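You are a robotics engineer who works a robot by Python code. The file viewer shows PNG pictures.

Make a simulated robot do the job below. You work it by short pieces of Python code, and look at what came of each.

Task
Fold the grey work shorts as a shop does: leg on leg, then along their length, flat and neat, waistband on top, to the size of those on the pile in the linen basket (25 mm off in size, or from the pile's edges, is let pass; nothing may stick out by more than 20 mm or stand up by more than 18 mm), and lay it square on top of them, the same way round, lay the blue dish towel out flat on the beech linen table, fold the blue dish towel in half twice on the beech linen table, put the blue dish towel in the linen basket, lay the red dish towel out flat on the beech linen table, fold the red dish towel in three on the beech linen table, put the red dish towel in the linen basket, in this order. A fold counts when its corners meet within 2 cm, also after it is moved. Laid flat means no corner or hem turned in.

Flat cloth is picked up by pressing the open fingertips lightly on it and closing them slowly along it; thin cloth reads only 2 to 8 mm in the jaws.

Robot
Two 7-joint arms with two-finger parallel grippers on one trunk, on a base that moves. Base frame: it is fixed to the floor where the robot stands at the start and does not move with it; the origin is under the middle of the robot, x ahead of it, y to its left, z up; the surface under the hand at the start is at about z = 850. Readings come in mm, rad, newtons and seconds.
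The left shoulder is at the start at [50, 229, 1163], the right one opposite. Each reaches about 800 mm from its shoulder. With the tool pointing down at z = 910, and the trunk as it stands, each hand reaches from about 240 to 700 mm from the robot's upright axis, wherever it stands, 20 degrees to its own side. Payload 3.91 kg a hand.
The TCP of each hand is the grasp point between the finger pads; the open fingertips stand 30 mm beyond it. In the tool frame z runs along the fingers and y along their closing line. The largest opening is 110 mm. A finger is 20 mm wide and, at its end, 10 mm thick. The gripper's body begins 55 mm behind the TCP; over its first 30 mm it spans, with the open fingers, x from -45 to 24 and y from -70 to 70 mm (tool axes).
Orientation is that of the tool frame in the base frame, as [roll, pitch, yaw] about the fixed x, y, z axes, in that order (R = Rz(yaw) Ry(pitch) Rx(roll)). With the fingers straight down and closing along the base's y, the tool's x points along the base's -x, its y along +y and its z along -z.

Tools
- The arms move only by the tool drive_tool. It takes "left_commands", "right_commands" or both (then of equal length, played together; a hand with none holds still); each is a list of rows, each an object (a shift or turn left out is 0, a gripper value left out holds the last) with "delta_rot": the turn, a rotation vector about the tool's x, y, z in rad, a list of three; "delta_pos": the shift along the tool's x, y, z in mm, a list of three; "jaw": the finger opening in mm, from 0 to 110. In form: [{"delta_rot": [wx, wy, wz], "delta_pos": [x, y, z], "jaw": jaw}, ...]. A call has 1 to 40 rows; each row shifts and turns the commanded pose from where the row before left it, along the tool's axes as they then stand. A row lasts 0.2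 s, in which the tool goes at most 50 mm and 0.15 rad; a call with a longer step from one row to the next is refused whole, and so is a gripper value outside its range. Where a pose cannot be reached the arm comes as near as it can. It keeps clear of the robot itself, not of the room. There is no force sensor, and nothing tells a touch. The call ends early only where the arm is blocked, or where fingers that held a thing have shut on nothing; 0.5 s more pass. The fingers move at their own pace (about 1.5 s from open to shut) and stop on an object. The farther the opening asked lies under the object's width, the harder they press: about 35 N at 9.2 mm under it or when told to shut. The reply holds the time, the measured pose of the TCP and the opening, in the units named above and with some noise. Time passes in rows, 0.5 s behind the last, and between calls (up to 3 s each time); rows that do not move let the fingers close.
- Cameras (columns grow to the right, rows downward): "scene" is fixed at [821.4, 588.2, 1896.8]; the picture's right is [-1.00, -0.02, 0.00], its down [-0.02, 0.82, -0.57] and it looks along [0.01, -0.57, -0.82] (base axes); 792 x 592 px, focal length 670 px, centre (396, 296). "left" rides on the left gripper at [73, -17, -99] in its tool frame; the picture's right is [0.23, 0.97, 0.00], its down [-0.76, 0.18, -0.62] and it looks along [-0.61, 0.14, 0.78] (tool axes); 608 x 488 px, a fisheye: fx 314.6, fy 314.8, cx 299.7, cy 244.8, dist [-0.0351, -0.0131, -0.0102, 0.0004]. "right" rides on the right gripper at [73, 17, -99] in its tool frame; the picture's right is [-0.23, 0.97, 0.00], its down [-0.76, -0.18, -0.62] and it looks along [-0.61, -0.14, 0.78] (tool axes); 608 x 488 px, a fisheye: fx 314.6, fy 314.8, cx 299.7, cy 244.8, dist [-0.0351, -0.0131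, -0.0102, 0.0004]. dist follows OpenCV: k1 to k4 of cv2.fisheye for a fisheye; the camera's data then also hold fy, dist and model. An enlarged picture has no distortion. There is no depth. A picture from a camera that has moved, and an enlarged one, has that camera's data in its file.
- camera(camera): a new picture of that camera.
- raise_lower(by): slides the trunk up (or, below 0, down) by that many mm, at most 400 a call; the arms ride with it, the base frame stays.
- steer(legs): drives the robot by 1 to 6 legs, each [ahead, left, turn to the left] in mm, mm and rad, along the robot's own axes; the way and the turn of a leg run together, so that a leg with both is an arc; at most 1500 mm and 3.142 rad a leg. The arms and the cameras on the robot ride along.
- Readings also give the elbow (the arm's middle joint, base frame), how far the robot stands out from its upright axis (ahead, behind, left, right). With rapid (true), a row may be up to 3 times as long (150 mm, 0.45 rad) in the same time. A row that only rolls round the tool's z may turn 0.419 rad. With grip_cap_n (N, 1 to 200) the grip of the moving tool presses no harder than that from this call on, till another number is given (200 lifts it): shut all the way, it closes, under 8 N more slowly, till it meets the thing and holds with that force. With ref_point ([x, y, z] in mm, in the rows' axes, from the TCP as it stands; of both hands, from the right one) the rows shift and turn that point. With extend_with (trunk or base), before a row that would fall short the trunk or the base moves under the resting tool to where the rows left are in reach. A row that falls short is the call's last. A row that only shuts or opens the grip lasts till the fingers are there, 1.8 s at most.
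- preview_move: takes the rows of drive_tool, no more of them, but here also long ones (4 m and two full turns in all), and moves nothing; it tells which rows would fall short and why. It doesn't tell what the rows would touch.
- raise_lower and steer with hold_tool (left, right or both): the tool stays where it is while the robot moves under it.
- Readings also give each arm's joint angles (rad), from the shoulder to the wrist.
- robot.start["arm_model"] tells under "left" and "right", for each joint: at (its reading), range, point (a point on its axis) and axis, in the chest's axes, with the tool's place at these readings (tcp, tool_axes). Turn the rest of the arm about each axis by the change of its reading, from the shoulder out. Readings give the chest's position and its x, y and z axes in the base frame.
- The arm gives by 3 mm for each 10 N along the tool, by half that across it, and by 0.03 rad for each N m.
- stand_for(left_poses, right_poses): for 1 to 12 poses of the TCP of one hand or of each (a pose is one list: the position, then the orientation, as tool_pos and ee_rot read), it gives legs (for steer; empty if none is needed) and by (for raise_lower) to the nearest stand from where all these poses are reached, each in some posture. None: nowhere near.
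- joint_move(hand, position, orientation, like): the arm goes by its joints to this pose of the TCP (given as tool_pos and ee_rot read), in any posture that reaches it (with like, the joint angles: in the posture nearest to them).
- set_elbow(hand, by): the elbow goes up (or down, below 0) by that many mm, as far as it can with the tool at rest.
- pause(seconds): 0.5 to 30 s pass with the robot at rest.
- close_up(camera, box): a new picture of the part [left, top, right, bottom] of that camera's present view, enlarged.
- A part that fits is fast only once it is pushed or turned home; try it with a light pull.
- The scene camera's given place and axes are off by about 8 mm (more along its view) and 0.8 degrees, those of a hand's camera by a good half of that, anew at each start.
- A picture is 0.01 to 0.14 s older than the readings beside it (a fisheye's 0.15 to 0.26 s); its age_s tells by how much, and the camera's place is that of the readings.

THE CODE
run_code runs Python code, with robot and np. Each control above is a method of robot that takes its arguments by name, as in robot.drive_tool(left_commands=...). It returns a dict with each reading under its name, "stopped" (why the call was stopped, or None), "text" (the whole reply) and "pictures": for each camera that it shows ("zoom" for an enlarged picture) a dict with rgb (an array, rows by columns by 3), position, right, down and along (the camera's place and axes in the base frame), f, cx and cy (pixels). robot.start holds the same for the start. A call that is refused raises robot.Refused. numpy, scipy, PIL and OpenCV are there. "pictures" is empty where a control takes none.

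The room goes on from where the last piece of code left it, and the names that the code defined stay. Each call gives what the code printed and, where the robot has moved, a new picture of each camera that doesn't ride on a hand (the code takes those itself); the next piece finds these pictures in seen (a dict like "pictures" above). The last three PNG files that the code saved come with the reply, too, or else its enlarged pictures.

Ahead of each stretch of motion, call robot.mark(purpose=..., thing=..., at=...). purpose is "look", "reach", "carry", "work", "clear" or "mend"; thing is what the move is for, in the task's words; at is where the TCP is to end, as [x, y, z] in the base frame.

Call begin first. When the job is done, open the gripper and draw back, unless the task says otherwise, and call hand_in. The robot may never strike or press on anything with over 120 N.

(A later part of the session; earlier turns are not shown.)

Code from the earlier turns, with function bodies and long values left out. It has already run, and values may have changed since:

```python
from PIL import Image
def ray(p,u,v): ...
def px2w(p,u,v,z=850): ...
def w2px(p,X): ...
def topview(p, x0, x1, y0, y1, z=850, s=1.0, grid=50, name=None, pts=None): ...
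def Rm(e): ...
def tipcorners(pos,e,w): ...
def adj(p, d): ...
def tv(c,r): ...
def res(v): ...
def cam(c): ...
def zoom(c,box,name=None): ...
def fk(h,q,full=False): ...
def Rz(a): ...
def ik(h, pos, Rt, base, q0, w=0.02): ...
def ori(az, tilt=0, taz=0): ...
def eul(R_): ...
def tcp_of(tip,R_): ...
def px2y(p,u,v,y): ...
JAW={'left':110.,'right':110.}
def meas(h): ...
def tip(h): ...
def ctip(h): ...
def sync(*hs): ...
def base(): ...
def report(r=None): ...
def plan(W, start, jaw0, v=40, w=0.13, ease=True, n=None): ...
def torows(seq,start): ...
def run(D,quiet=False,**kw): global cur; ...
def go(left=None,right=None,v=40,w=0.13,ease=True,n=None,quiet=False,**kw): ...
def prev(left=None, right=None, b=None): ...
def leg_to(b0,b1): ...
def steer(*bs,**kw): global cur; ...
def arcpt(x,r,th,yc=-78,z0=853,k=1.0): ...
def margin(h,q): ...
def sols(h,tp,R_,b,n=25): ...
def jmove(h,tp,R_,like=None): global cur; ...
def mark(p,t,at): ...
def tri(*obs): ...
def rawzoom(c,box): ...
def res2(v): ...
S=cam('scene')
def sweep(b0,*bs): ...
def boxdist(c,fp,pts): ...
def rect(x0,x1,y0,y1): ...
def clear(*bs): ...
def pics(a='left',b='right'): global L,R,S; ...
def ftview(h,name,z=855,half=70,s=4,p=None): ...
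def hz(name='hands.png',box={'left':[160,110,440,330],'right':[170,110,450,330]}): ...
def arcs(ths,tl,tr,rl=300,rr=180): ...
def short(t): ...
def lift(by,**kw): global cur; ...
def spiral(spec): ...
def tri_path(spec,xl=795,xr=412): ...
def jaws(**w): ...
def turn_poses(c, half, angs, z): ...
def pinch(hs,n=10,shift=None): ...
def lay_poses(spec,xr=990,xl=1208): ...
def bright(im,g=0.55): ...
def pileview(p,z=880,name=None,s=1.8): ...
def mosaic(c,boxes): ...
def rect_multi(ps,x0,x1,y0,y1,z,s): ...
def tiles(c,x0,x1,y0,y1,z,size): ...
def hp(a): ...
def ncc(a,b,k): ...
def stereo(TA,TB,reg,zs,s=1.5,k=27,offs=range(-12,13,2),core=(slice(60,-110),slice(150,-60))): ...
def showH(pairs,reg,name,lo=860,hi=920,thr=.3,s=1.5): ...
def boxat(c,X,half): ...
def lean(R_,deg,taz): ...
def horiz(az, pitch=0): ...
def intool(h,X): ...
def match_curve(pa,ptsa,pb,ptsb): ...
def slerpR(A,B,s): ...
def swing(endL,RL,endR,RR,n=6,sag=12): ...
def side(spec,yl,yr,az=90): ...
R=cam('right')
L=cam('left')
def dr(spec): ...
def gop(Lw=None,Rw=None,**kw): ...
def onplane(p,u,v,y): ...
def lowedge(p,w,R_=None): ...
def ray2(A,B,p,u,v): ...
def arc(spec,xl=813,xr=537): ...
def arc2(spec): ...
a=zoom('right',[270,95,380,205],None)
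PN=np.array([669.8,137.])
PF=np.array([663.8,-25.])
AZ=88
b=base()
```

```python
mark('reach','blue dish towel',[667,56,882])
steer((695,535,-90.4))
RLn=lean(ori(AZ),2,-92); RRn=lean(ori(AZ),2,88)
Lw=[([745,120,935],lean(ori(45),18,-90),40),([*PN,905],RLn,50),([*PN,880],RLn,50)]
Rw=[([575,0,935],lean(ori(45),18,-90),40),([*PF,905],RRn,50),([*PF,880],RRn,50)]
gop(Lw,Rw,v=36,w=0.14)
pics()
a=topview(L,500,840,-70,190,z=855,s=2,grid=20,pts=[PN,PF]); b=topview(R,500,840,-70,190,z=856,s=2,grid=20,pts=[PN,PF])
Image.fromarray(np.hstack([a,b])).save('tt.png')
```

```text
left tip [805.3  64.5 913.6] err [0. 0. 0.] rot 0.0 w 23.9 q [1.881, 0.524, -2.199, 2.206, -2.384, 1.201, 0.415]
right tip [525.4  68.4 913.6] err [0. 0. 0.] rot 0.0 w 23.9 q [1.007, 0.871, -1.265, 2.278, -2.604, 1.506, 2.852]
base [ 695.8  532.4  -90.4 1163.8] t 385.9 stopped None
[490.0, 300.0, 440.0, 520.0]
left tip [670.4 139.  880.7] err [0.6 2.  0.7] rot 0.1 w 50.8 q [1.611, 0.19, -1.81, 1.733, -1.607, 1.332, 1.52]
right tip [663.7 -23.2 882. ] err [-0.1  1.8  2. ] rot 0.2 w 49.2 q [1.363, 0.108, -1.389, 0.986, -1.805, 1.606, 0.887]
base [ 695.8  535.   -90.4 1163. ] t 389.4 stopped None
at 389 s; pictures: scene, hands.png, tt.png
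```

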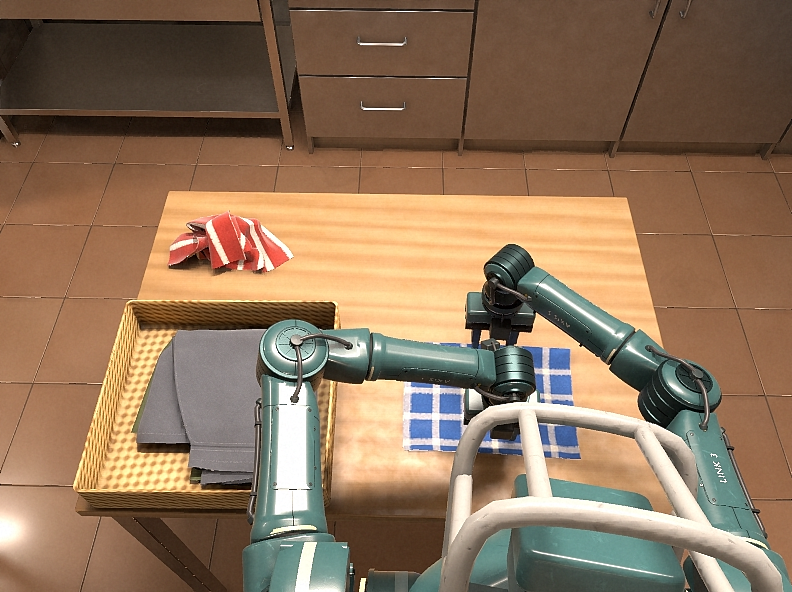

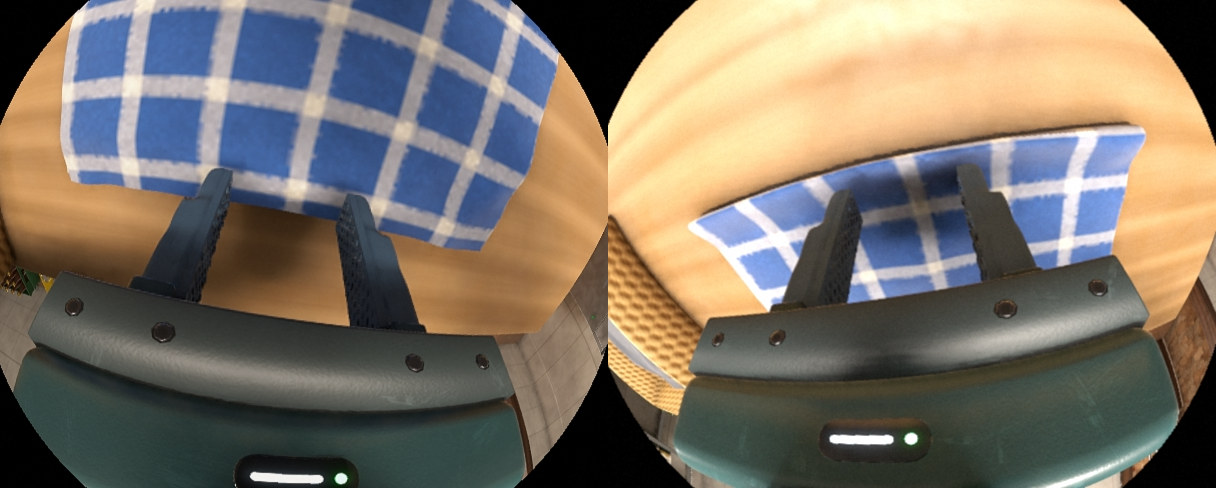

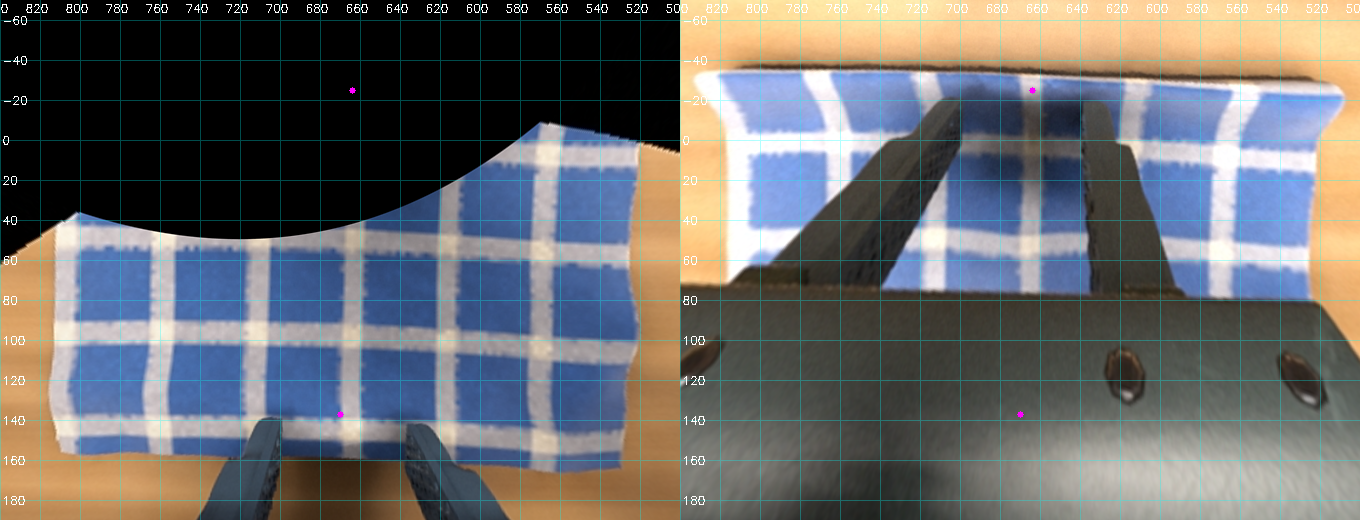

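```python
S0=S;L0=L;R0=R
PN=np.array([670.,134.5]); PF=np.array([667.5,-22.5]); AZ=88.5
RLn=lean(ori(AZ),2,-92); RRn=lean(ori(AZ),2,88)
gop([([*PN,862],RLn,50),([*PN,851.5],RLn,50)],[([*PF,861],RRn,50),([*PF,850],RRn,50)],v=8)
pics()
a=topview(L,500,840,-70,190,z=855,s=2,grid=20,pts=[PN,PF]); b=topview(R,500,840,-70,190,z=856,s=2,grid=20,pts=[PN,PF])
Image.fromarray(np.hstack([a,b])).save('tt.png'); S1=zoom('scene',[370,310,620,480],'zs.png')
```

```text
left tip [669.5 136.1 855.3] err [-0.5  1.6  3.8] rot 0.3 w 49.7 q [1.573, 0.173, -1.857, 1.696, -1.646, 1.283, 1.52]
right tip [667.6 -21.6 856.6] err [0.1 0.9 6.6] rot 0.4 w 49.2 q [1.325, 0.091, -1.412, 0.958, -1.827, 1.559, 0.874]
base [ 695.8  536.   -90.4 1163.8] t 391.0 stopped None
at 391 s; pictures: scene, hands.png, tt.png, zs.png
```

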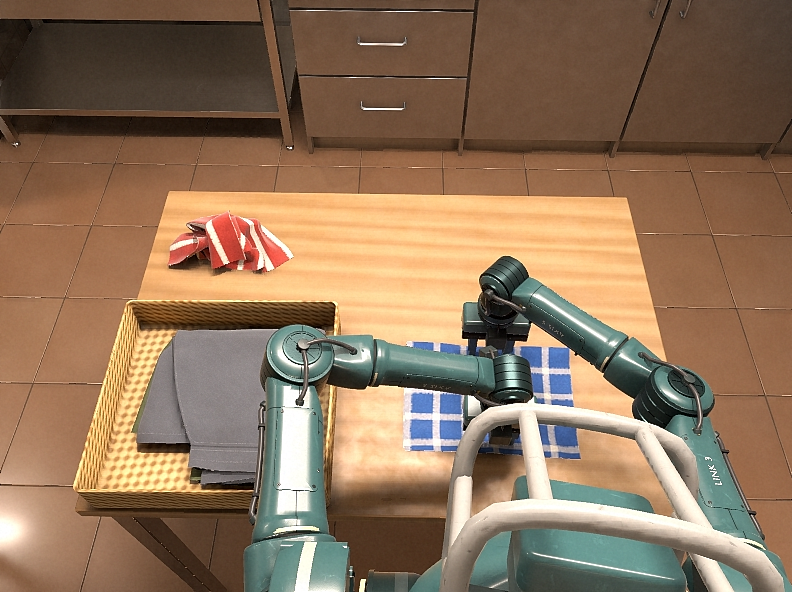

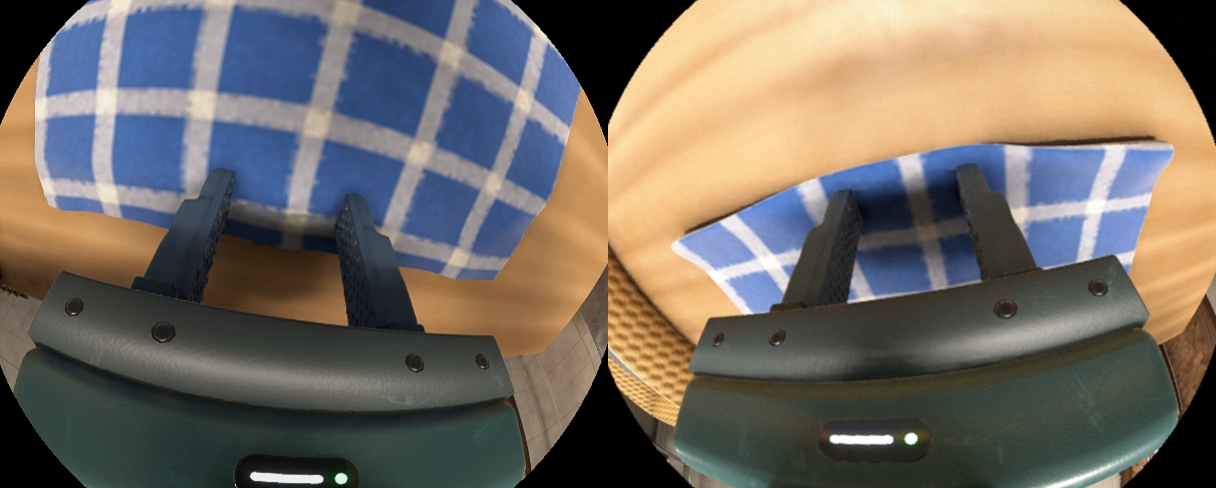

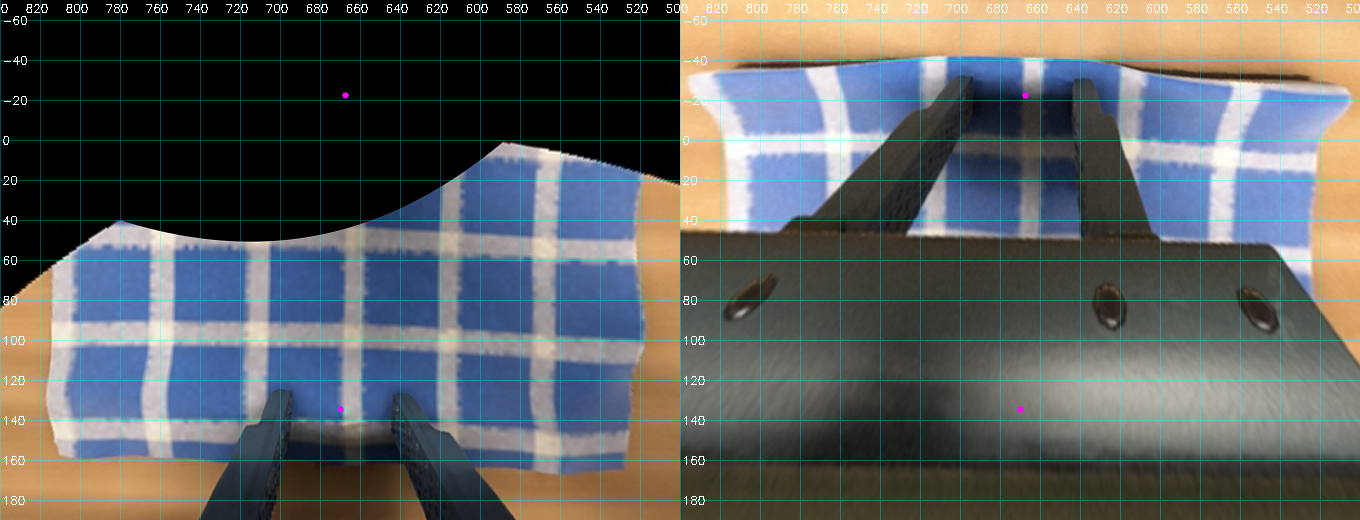

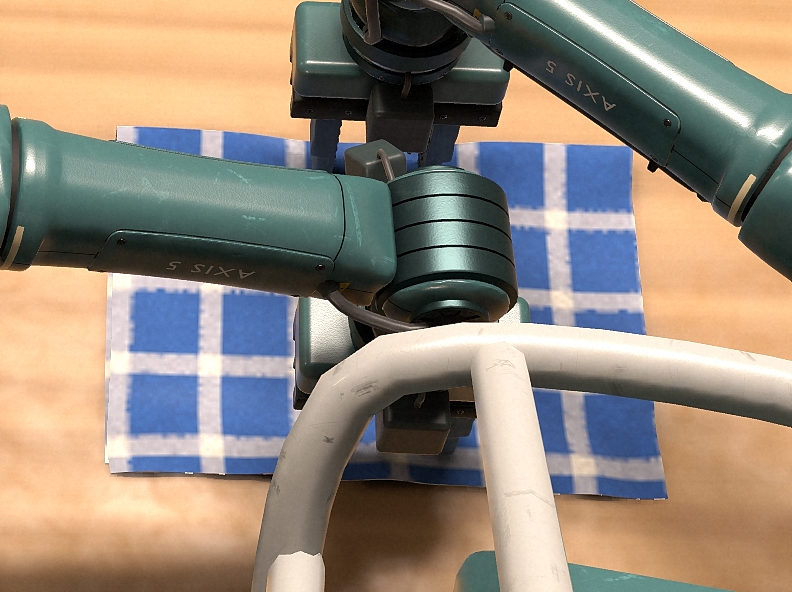

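```python
mark('work','blue dish towel',[668,56,885])
ok=pinch(['left','right'],11,shift={'right':[0,0,1.5]})
if not ok: 
    JAW['left']=JAW['right']=0.
jaws(left=0,right=0); report()
pics()
a=topview(L,500,840,-70,190,z=855,s=2,grid=20,pts=[PN,PF]); b=topview(R,500,840,-70,190,z=856,s=2,grid=20,pts=[PN,PF])
Image.fromarray(np.hstack([a,b])).save('tt.png'); S2=zoom('scene',[370,310,620,480],'zs.png')
```

```text
left tip [669.2 136.2 855.4] err [-0.8  1.7  3.9] rot 0.3 w 4.4 q [1.573, 0.175, -1.854, 1.695, -1.642, 1.285, 1.518]
right tip [668.  -21.1 856.7] err [0.5 1.4 5.2] rot 0.2 w 5.3 q [1.325, 0.091, -1.41, 0.958, -1.824, 1.559, 0.873]
base [ 695.7  535.7  -90.4 1163.6] t 405.0 stopped None
left tip [669.2 136.2 855.4] err [-0.8  1.7  3.9] rot 0.3 w 4.4 q [1.573, 0.175, -1.854, 1.695, -1.642, 1.285, 1.518]
right tip [668.  -21.1 856.7] err [0.5 1.4 5.2] rot 0.2 w 5.3 q [1.325, 0.091, -1.41, 0.958, -1.824, 1.559, 0.873]
base [ 695.7  535.7  -90.4 1163.6] t 405.3 stopped None
at 405 s; pictures: scene, hands.png, tt.png, zs.png
```

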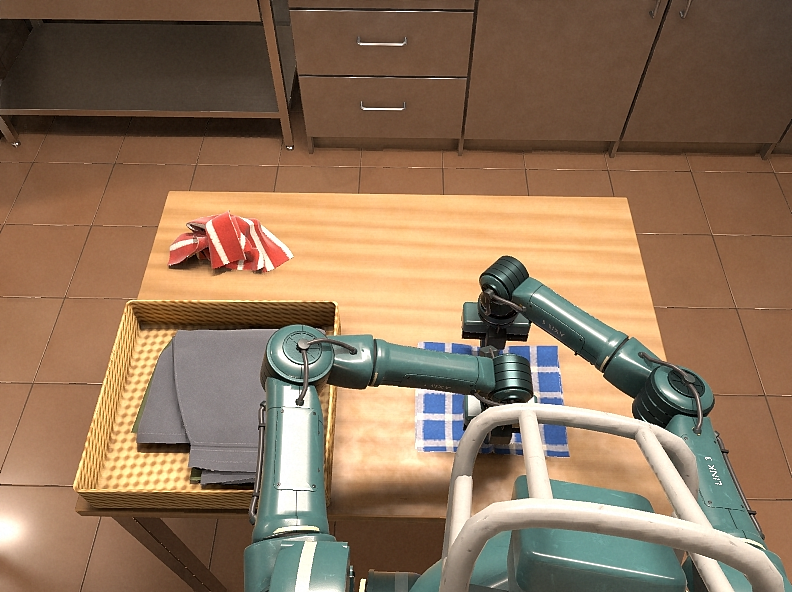

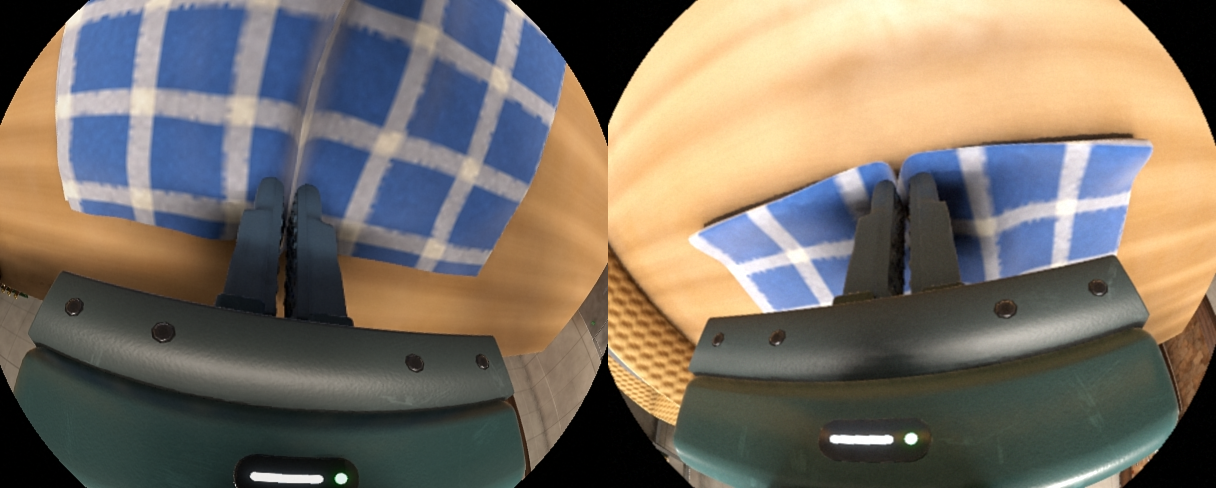

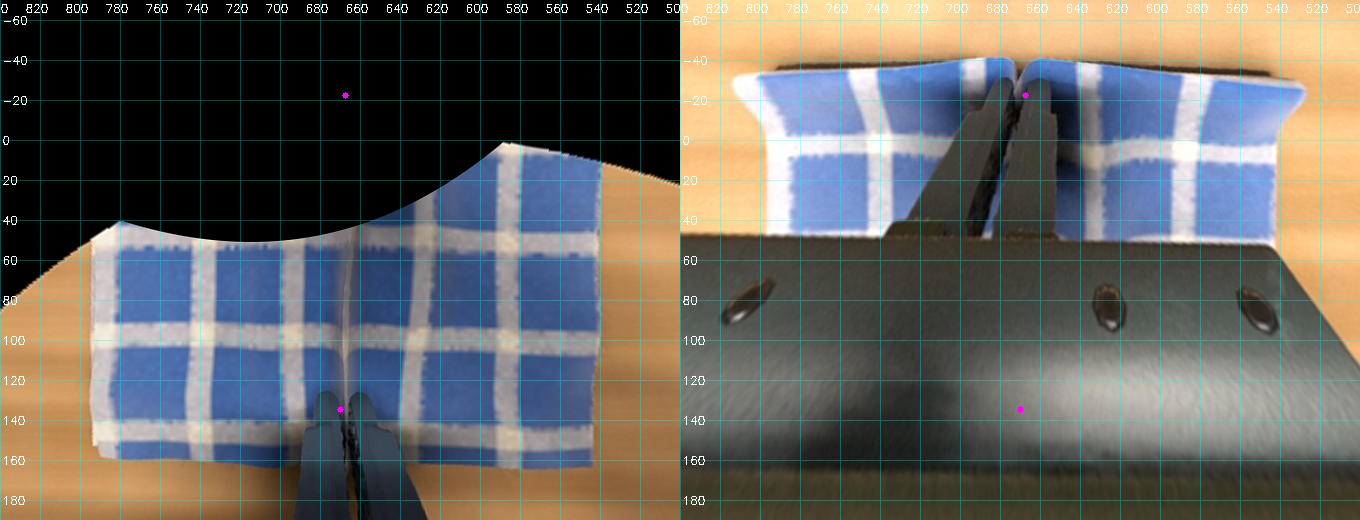

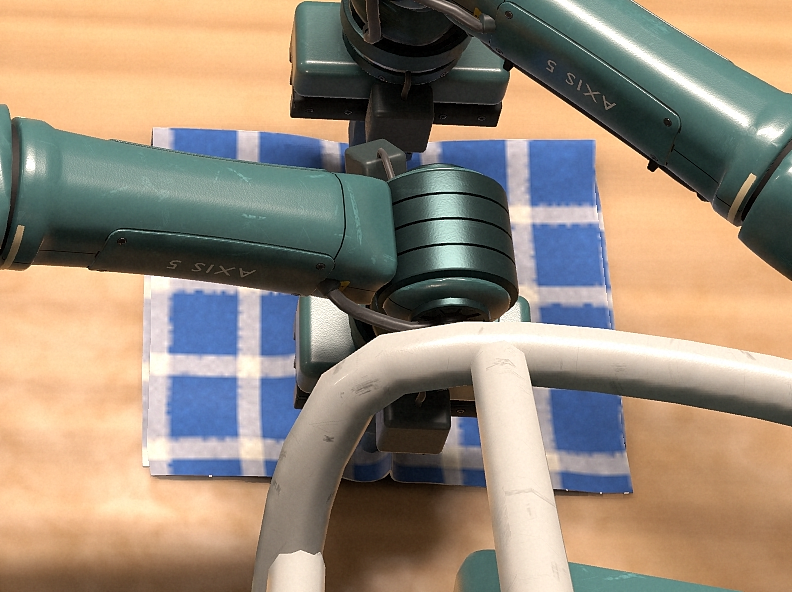

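```python
tl,tr=ctip('left'),ctip('right'); half=np.linalg.norm((tl-tr)[:2])/2+0.3; c0=(tl+tr)/2; a0=np.degrees(np.arctan2(*(tl-tr)[[1,0]]))-90; print(c0,half,a0)
def turn2(spec,half,ln=2):
    Lw=[];Rw=[]
    for x,y,z,a,t in spec:
        u=Rz(a)@np.array([0,1.,0]); C=np.array([x,y,z])
        Lw.append((C+half*u,lean(lean(ori(90+a),ln,a-90),t,90),0)); Rw.append((C-half*u,lean(lean(ori(90+a),ln,a+90),t,90),0))
    return Lw,Rw
spec1=[(669,56,900,-1,0),(671,62,975,-3,0),(680,105,1008,-30,0),(690,170,1010,-62,0),(695,212,1005,-90,0)]
spec2=[(695,208,982,-90,2),(695,175,955,-90,9),(695,125,918,-90,18),(695,78,884,-90,27),(695,50,866,-90,31)]
Lw,Rw=turn2(spec1+spec2,half); print(short(prev(Lw,Rw)))
```

```text
[668.75  56.   851.5 ] 78.80995159850755 -0.9122760766042148
every row is in reach
at 405 s; pictures: scene
```

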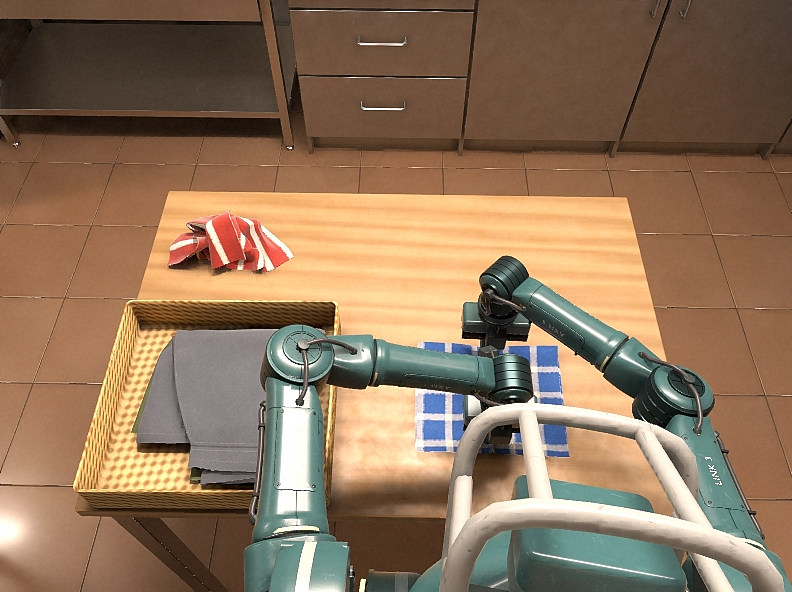

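```python
mark('work','blue dish towel',[695,35,892])
spec1=[(669,56,900,-1,0),(671,62,975,-3,0),(675,80,1003,-16,0),(680,105,1010,-31,0),(685,137,1012,-46,0),(690,168,1012,-61,0),(693,193,1010,-76,0),(695,212,1006,-90,0)]
Lw,Rw=turn2(spec1,half)
gop(Lw,Rw,v=28,w=0.11)
pics()
a=zoom('right',[210,40,400,230],None); b=zoom('left',[200,40,390,230],None)
Image.fromarray(np.hstack([b['rgb'],a['rgb']])).save('tt.png')
```

```text
left tip [ 774.2  213.6 1007.2] err [0.4 1.6 1.2] rot 0.3 w 4.1 q [1.74, 0.604, -1.511, 2.208, -1.372, 1.578, 0.045]
right tip [ 616.1  213.6 1007.1] err [-0.   1.6  1.1] rot 0.2 w 3.5 q [2.302, 0.476, -2.082, 2.197, -1.08, 1.096, 3.004]
base [ 695.7  534.8  -90.4 1164.4] t 410.0 stopped None
at 412 s; pictures: scene, hands.png, tt.png
```

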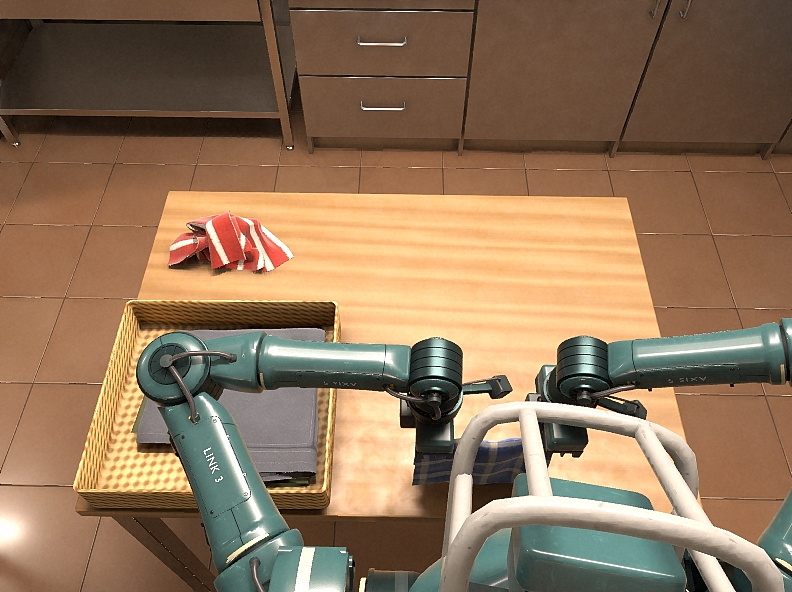

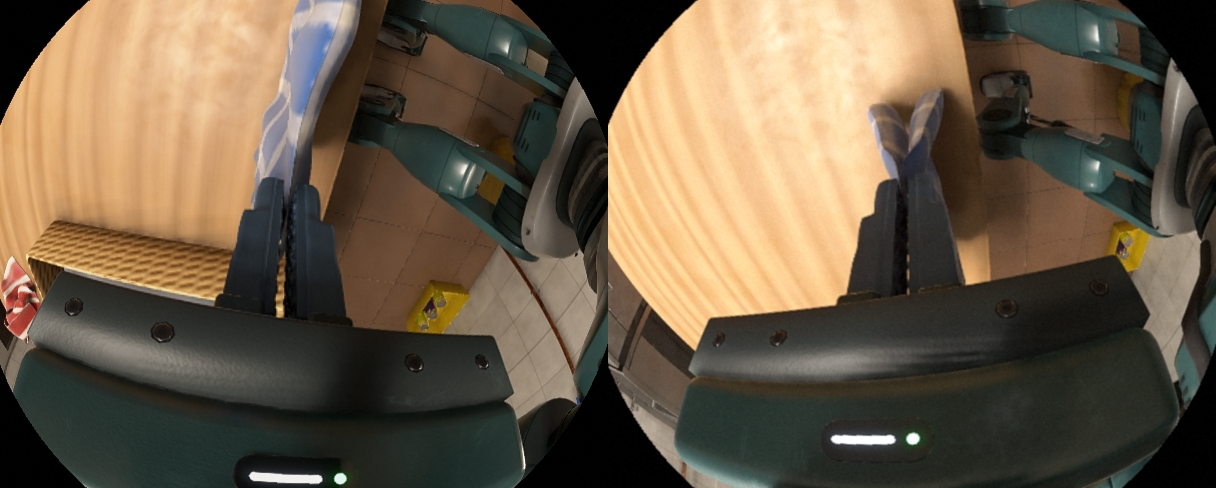

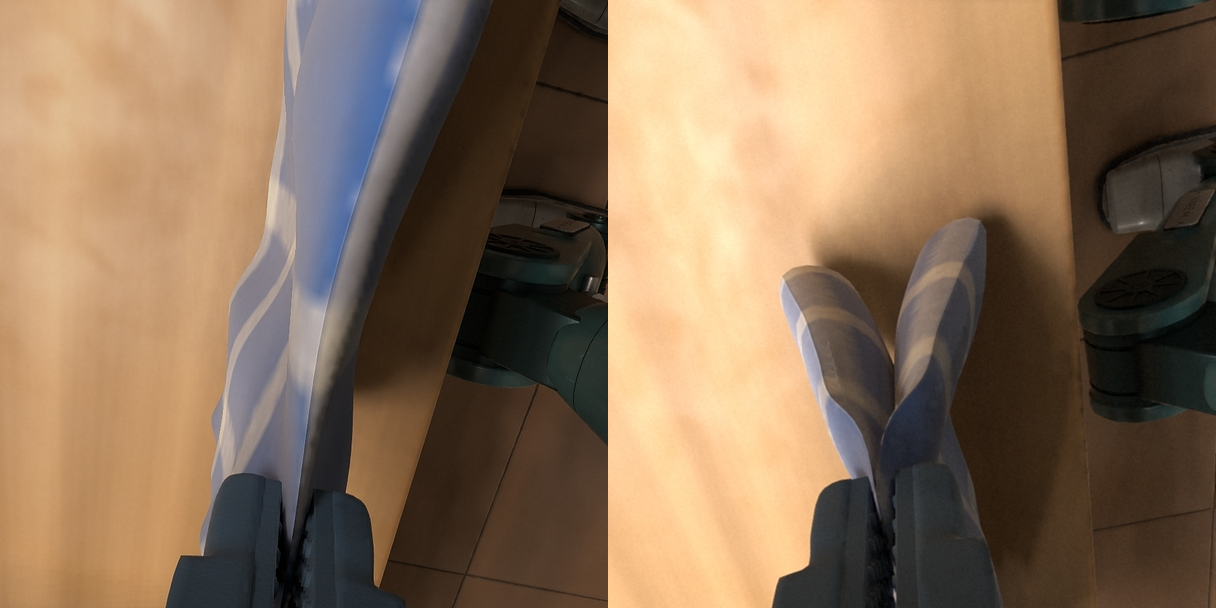

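```python
spec2=[(695,200,988,-90,10),(695,165,963,-90,18),(695,122,926,-90,25),(695,77,887,-90,30),(695,48,867,-90,32)]
Lw,Rw=turn2(spec2,half)
gop(Lw,Rw,v=20,w=0.11)
pics()
a=topview(L,680,860,10,220,z=856,s=3,grid=20); b=topview(R,540,720,10,220,z=858,s=3,grid=20)
Image.fromarray(np.hstack([a,b])).save('tt.png'); S2=zoom('scene',[390,340,590,490],'zs.png')
```

```text
left tip [773.8  50.  869.1] err [-0.   2.   2.1] rot 0.3 w 3.9 q [1.403, 0.147, -1.637, 0.796, -1.257, 1.806, -0.883]
right tip [616.6  49.2 868.3] err [0.4 1.2 1.3] rot 0.2 w 3.2 q [1.571, 0.065, -2.115, 0.756, -0.815, 1.655, 2.14]
base [ 695.8  535.   -90.4 1164.2] t 415.3 stopped None
at 415 s; pictures: scene, hands.png, tt.png, zs.png
```

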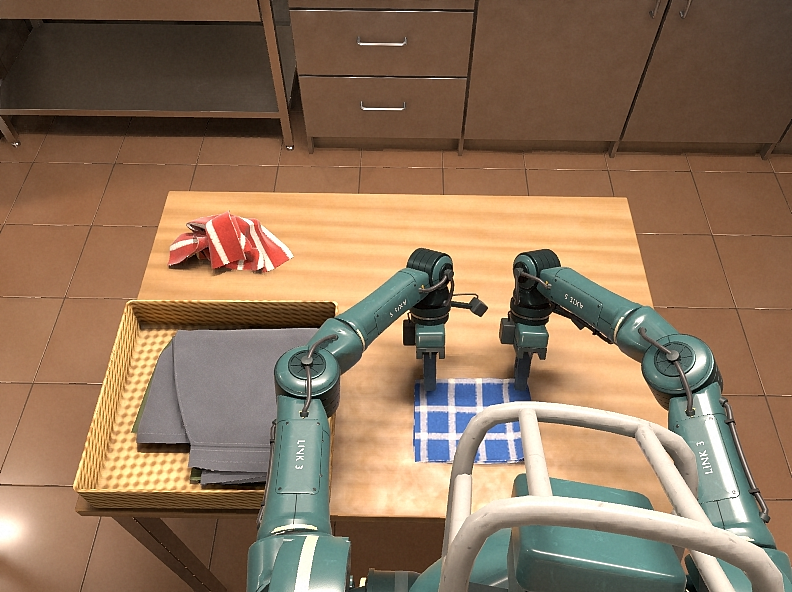

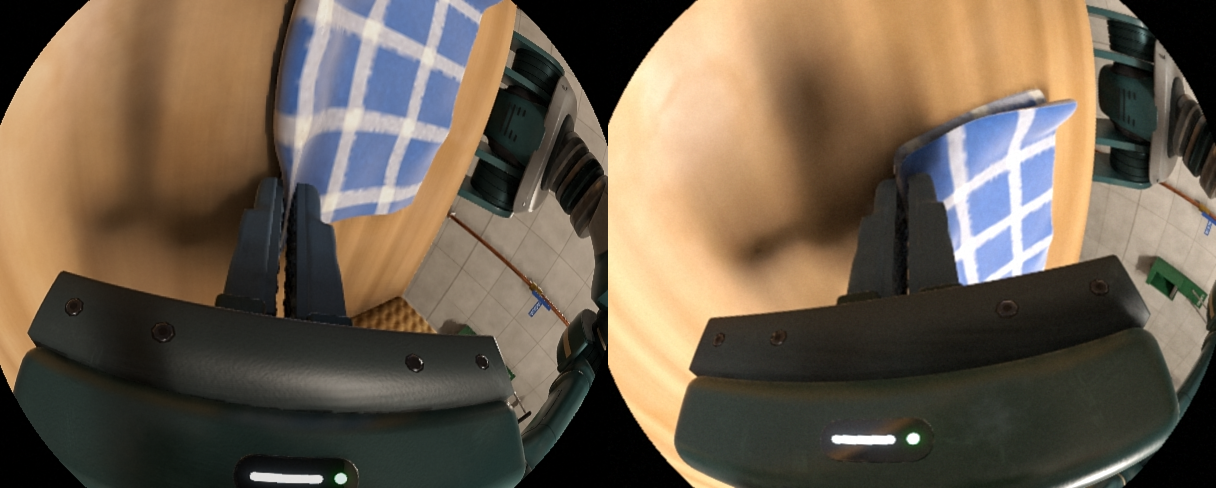

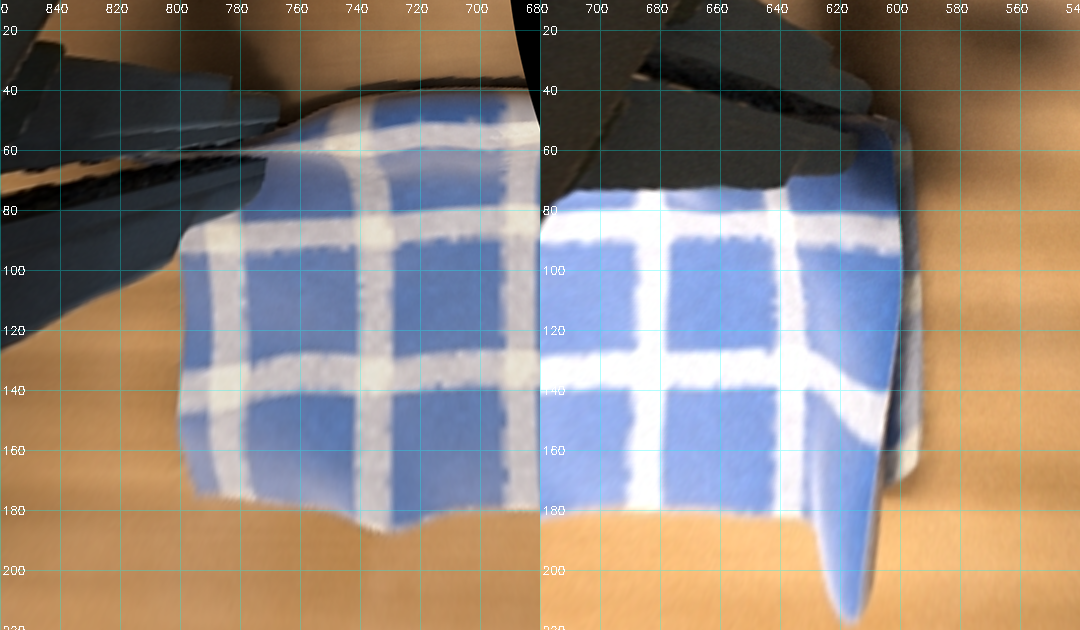

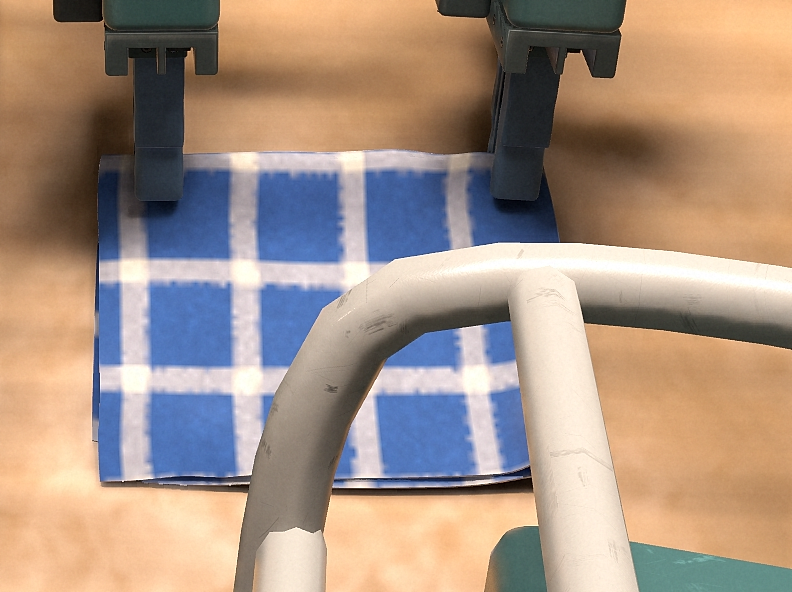

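```python
S3=zoom('scene',[400,425,460,470],'zs.png'); a=zoom('left',[360,130,470,240],'a.png'); b=zoom('right',[380,70,490,180],'b.png')
```

```text
at 415 s; pictures: zs.png, a.png, b.png
```

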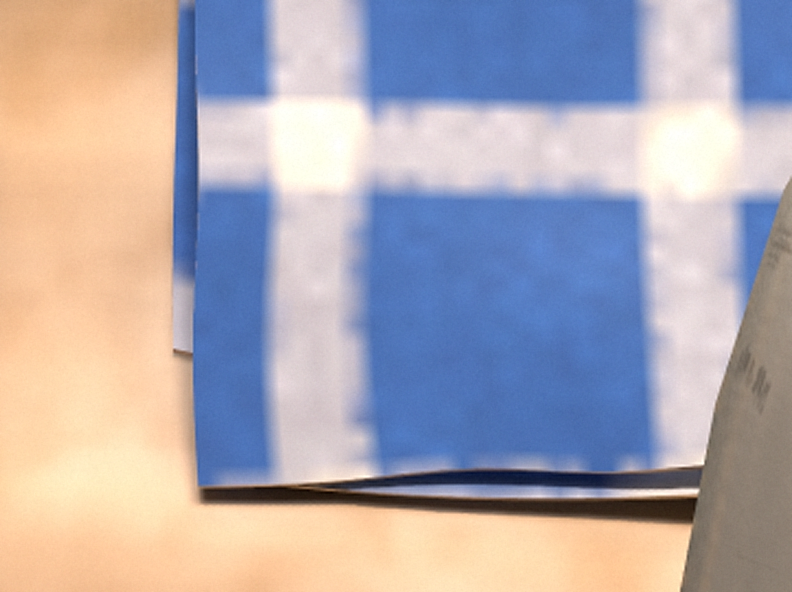

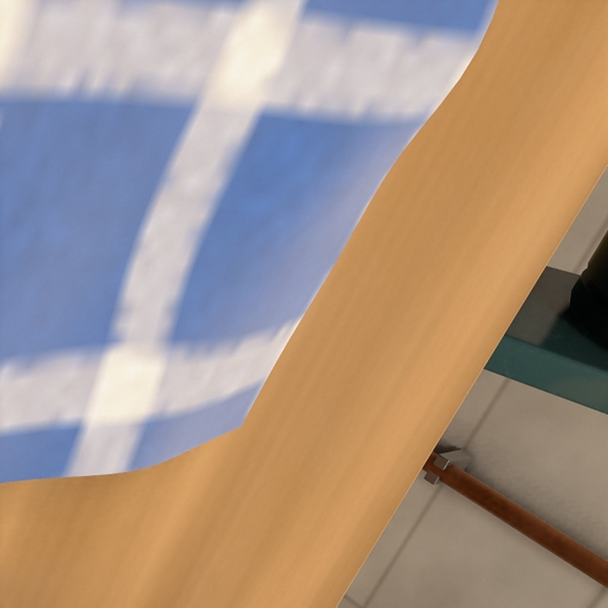

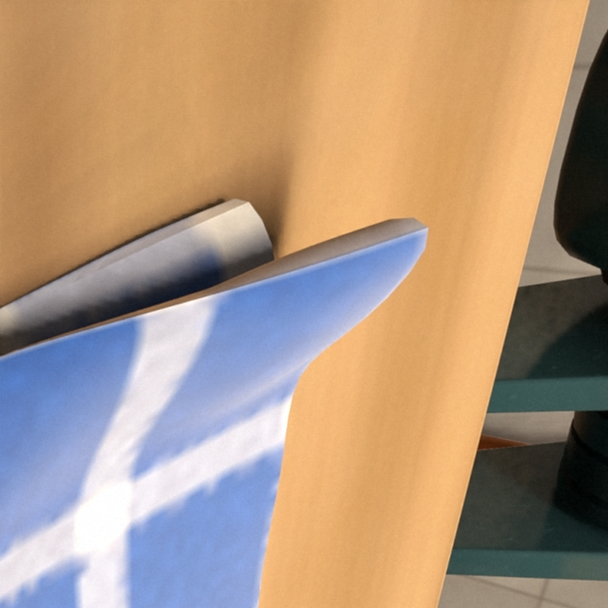

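```python
specA=[(695,55,905,-90,24),(695,45,965,-90,8),(695,0,1005,-90,-15),(695,-70,1008,-90,-42),(695,-130,992,-90,-60)]
specB=[(695,-118,965,-90,-60),(695,-72,927,-90,-55),(695,-18,891,-90,-47),(695,22,871,-90,-41)]
for dy in(0,-30,30):
    Lw,Rw=turn2(specA[:2]+[(x,y+dy,z,a,t) for x,y,z,a,t in specA[2:]+specB],half); print(dy,short(prev(Lw,Rw)))
```

```text
0 every row is in reach
-30 every row is in reach
30 every row is in reach
at 415 s; pictures: scene
```

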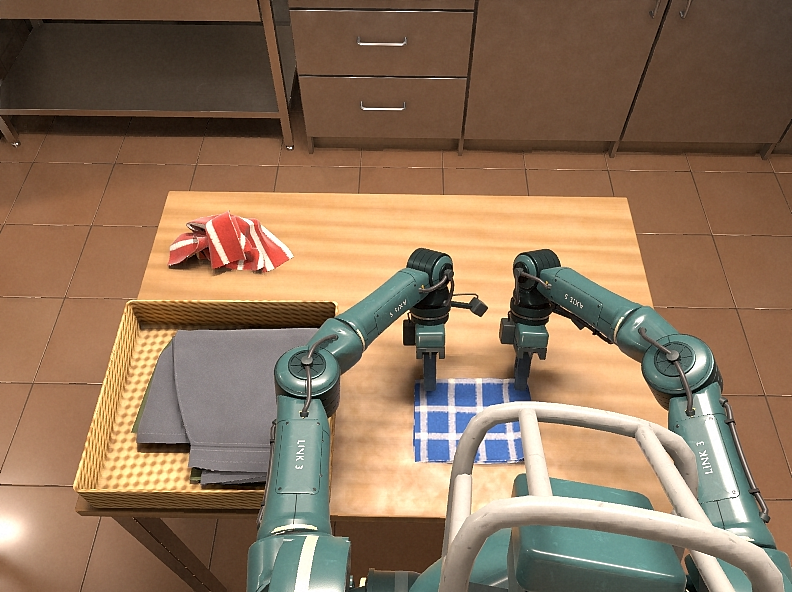

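```python
mark('mend','blue dish towel',[695,42,894])
Lw,Rw=turn2(specA,half)
gop(Lw,Rw,v=28,w=0.13)
pics(); S2=zoom('scene',[390,220,590,370],'zs.png')
```

```text
left tip [ 773.  -127.   993.9] err [-0.8  3.   1.9] rot 0.2 w 3.9 q [1.611, 0.457, -1.812, 1.628, -2.641, 1.082, 0.0]
right tip [ 616.6 -128.1  993.4] err [0.4 1.9 1.4] rot 0.4 w 3.2 q [1.47, 0.461, -1.628, 1.614, -2.71, 1.127, 3.016]
base [ 695.8  534.8  -90.4 1163.5] t 418.9 stopped None
at 420 s; pictures: scene, hands.png, zs.png
```

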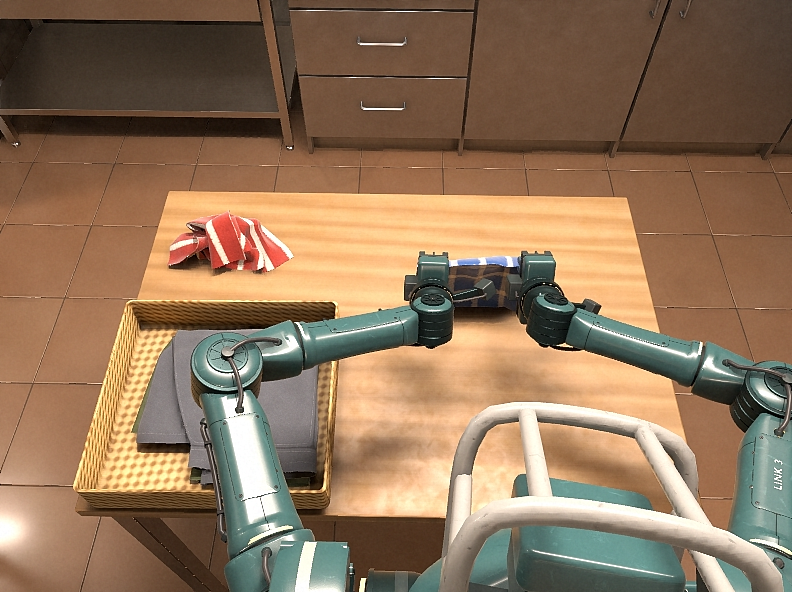

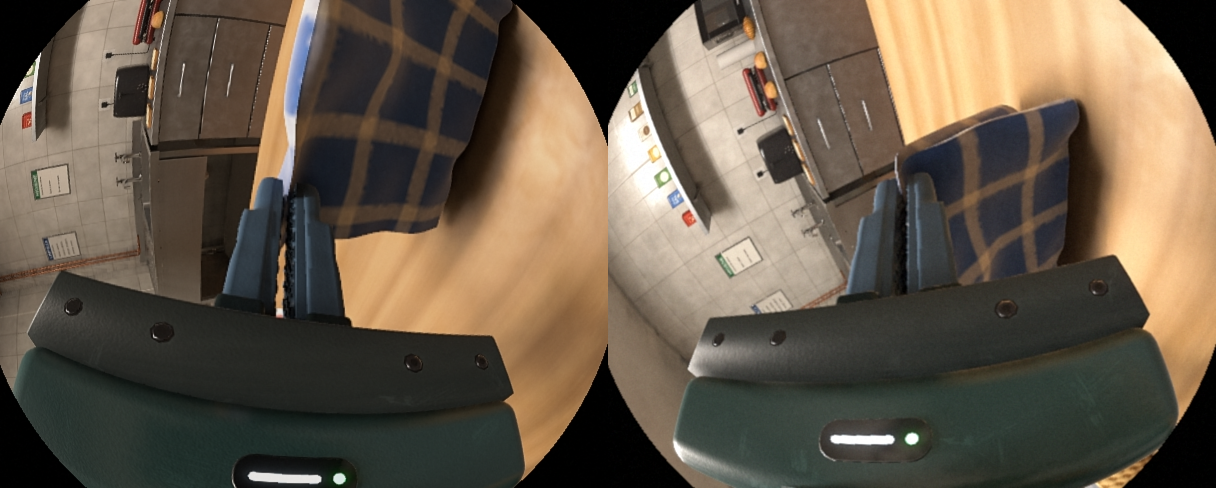

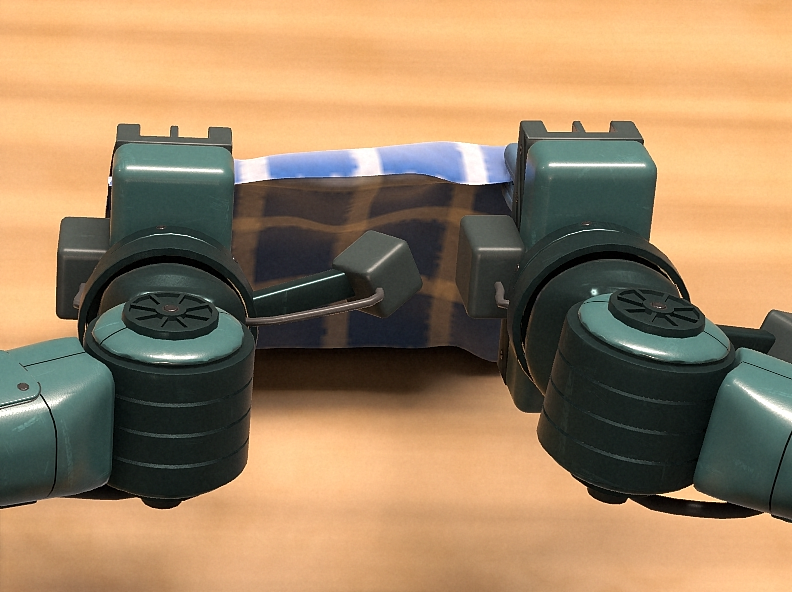

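```python
specB=[(695,-118,974,-90,-60),(695,-80,954,-90,-58),(695,-40,920,-90,-53),(695,0,888,-90,-46),(695,28,870,-90,-41)]
Lw,Rw=turn2(specB,half)
gop(Lw,Rw,v=18,w=0.11)
pics(); S2=zoom('scene',[390,270,590,420],'zs.png')
```

```text
left tip [773.8  29.1 871.3] err [-0.   1.1  1.3] rot 0.2 w 3.9 q [1.461, 0.543, -1.88, 2.0, -2.567, 1.281, 0.15]
right tip [615.8  29.3 871. ] err [-0.4  1.3  1. ] rot 0.4 w 3.2 q [1.122, 0.565, -1.503, 1.99, -2.693, 1.426, 3.014]
base [ 695.8  534.7  -90.4 1163.5] t 423.6 stopped None
at 424 s; pictures: scene, hands.png, zs.png
```

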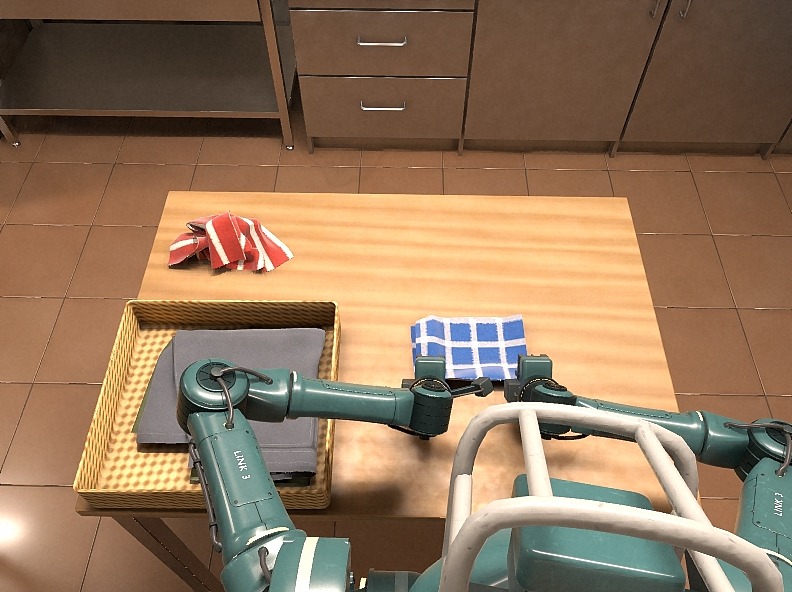

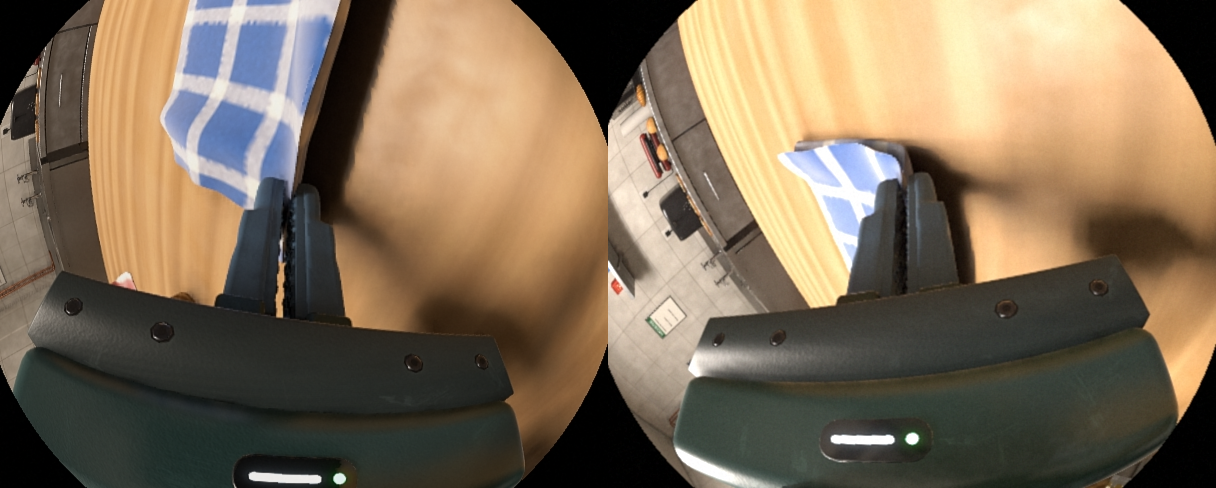

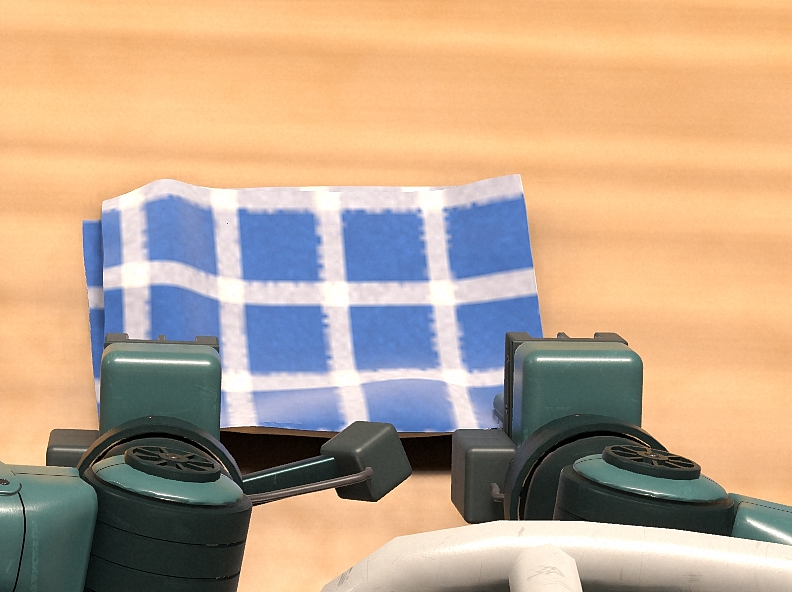

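```python
mark('clear','blue dish towel',[695,70,960])
jaws(left=15,right=15)
Lw,Rw=turn2([(695,48,888,-90,-40),(695,66,930,-90,-28)],half+1)
Lw=[(p,R_,j) for (p,R_,_),j in zip(Lw,(18,30))]; Rw=[(p,R_,j) for (p,R_,_),j in zip(Rw,(18,30))]
gop(Lw,Rw,v=20)
pics(); S2=zoom('scene',[390,280,560,408],'zs.png'); a=zoom('left',[130,0,370,200],'a.png')
```

```text
left tip [774.9  68.2 931.7] err [0.1 2.2 1.7] rot 0.4 w 29.0 q [1.599, 0.588, -1.731, 2.079, -2.119, 1.375, -0.002]
right tip [615.6  67.5 931.1] err [0.4 1.5 1.1] rot 0.4 w 28.3 q [1.203, 0.553, -1.307, 2.066, -2.306, 1.655, 2.929]
base [ 695.8  534.8  -90.4 1163.4] t 425.9 stopped None
at 426 s; pictures: scene, hands.png, zs.png, a.png
```

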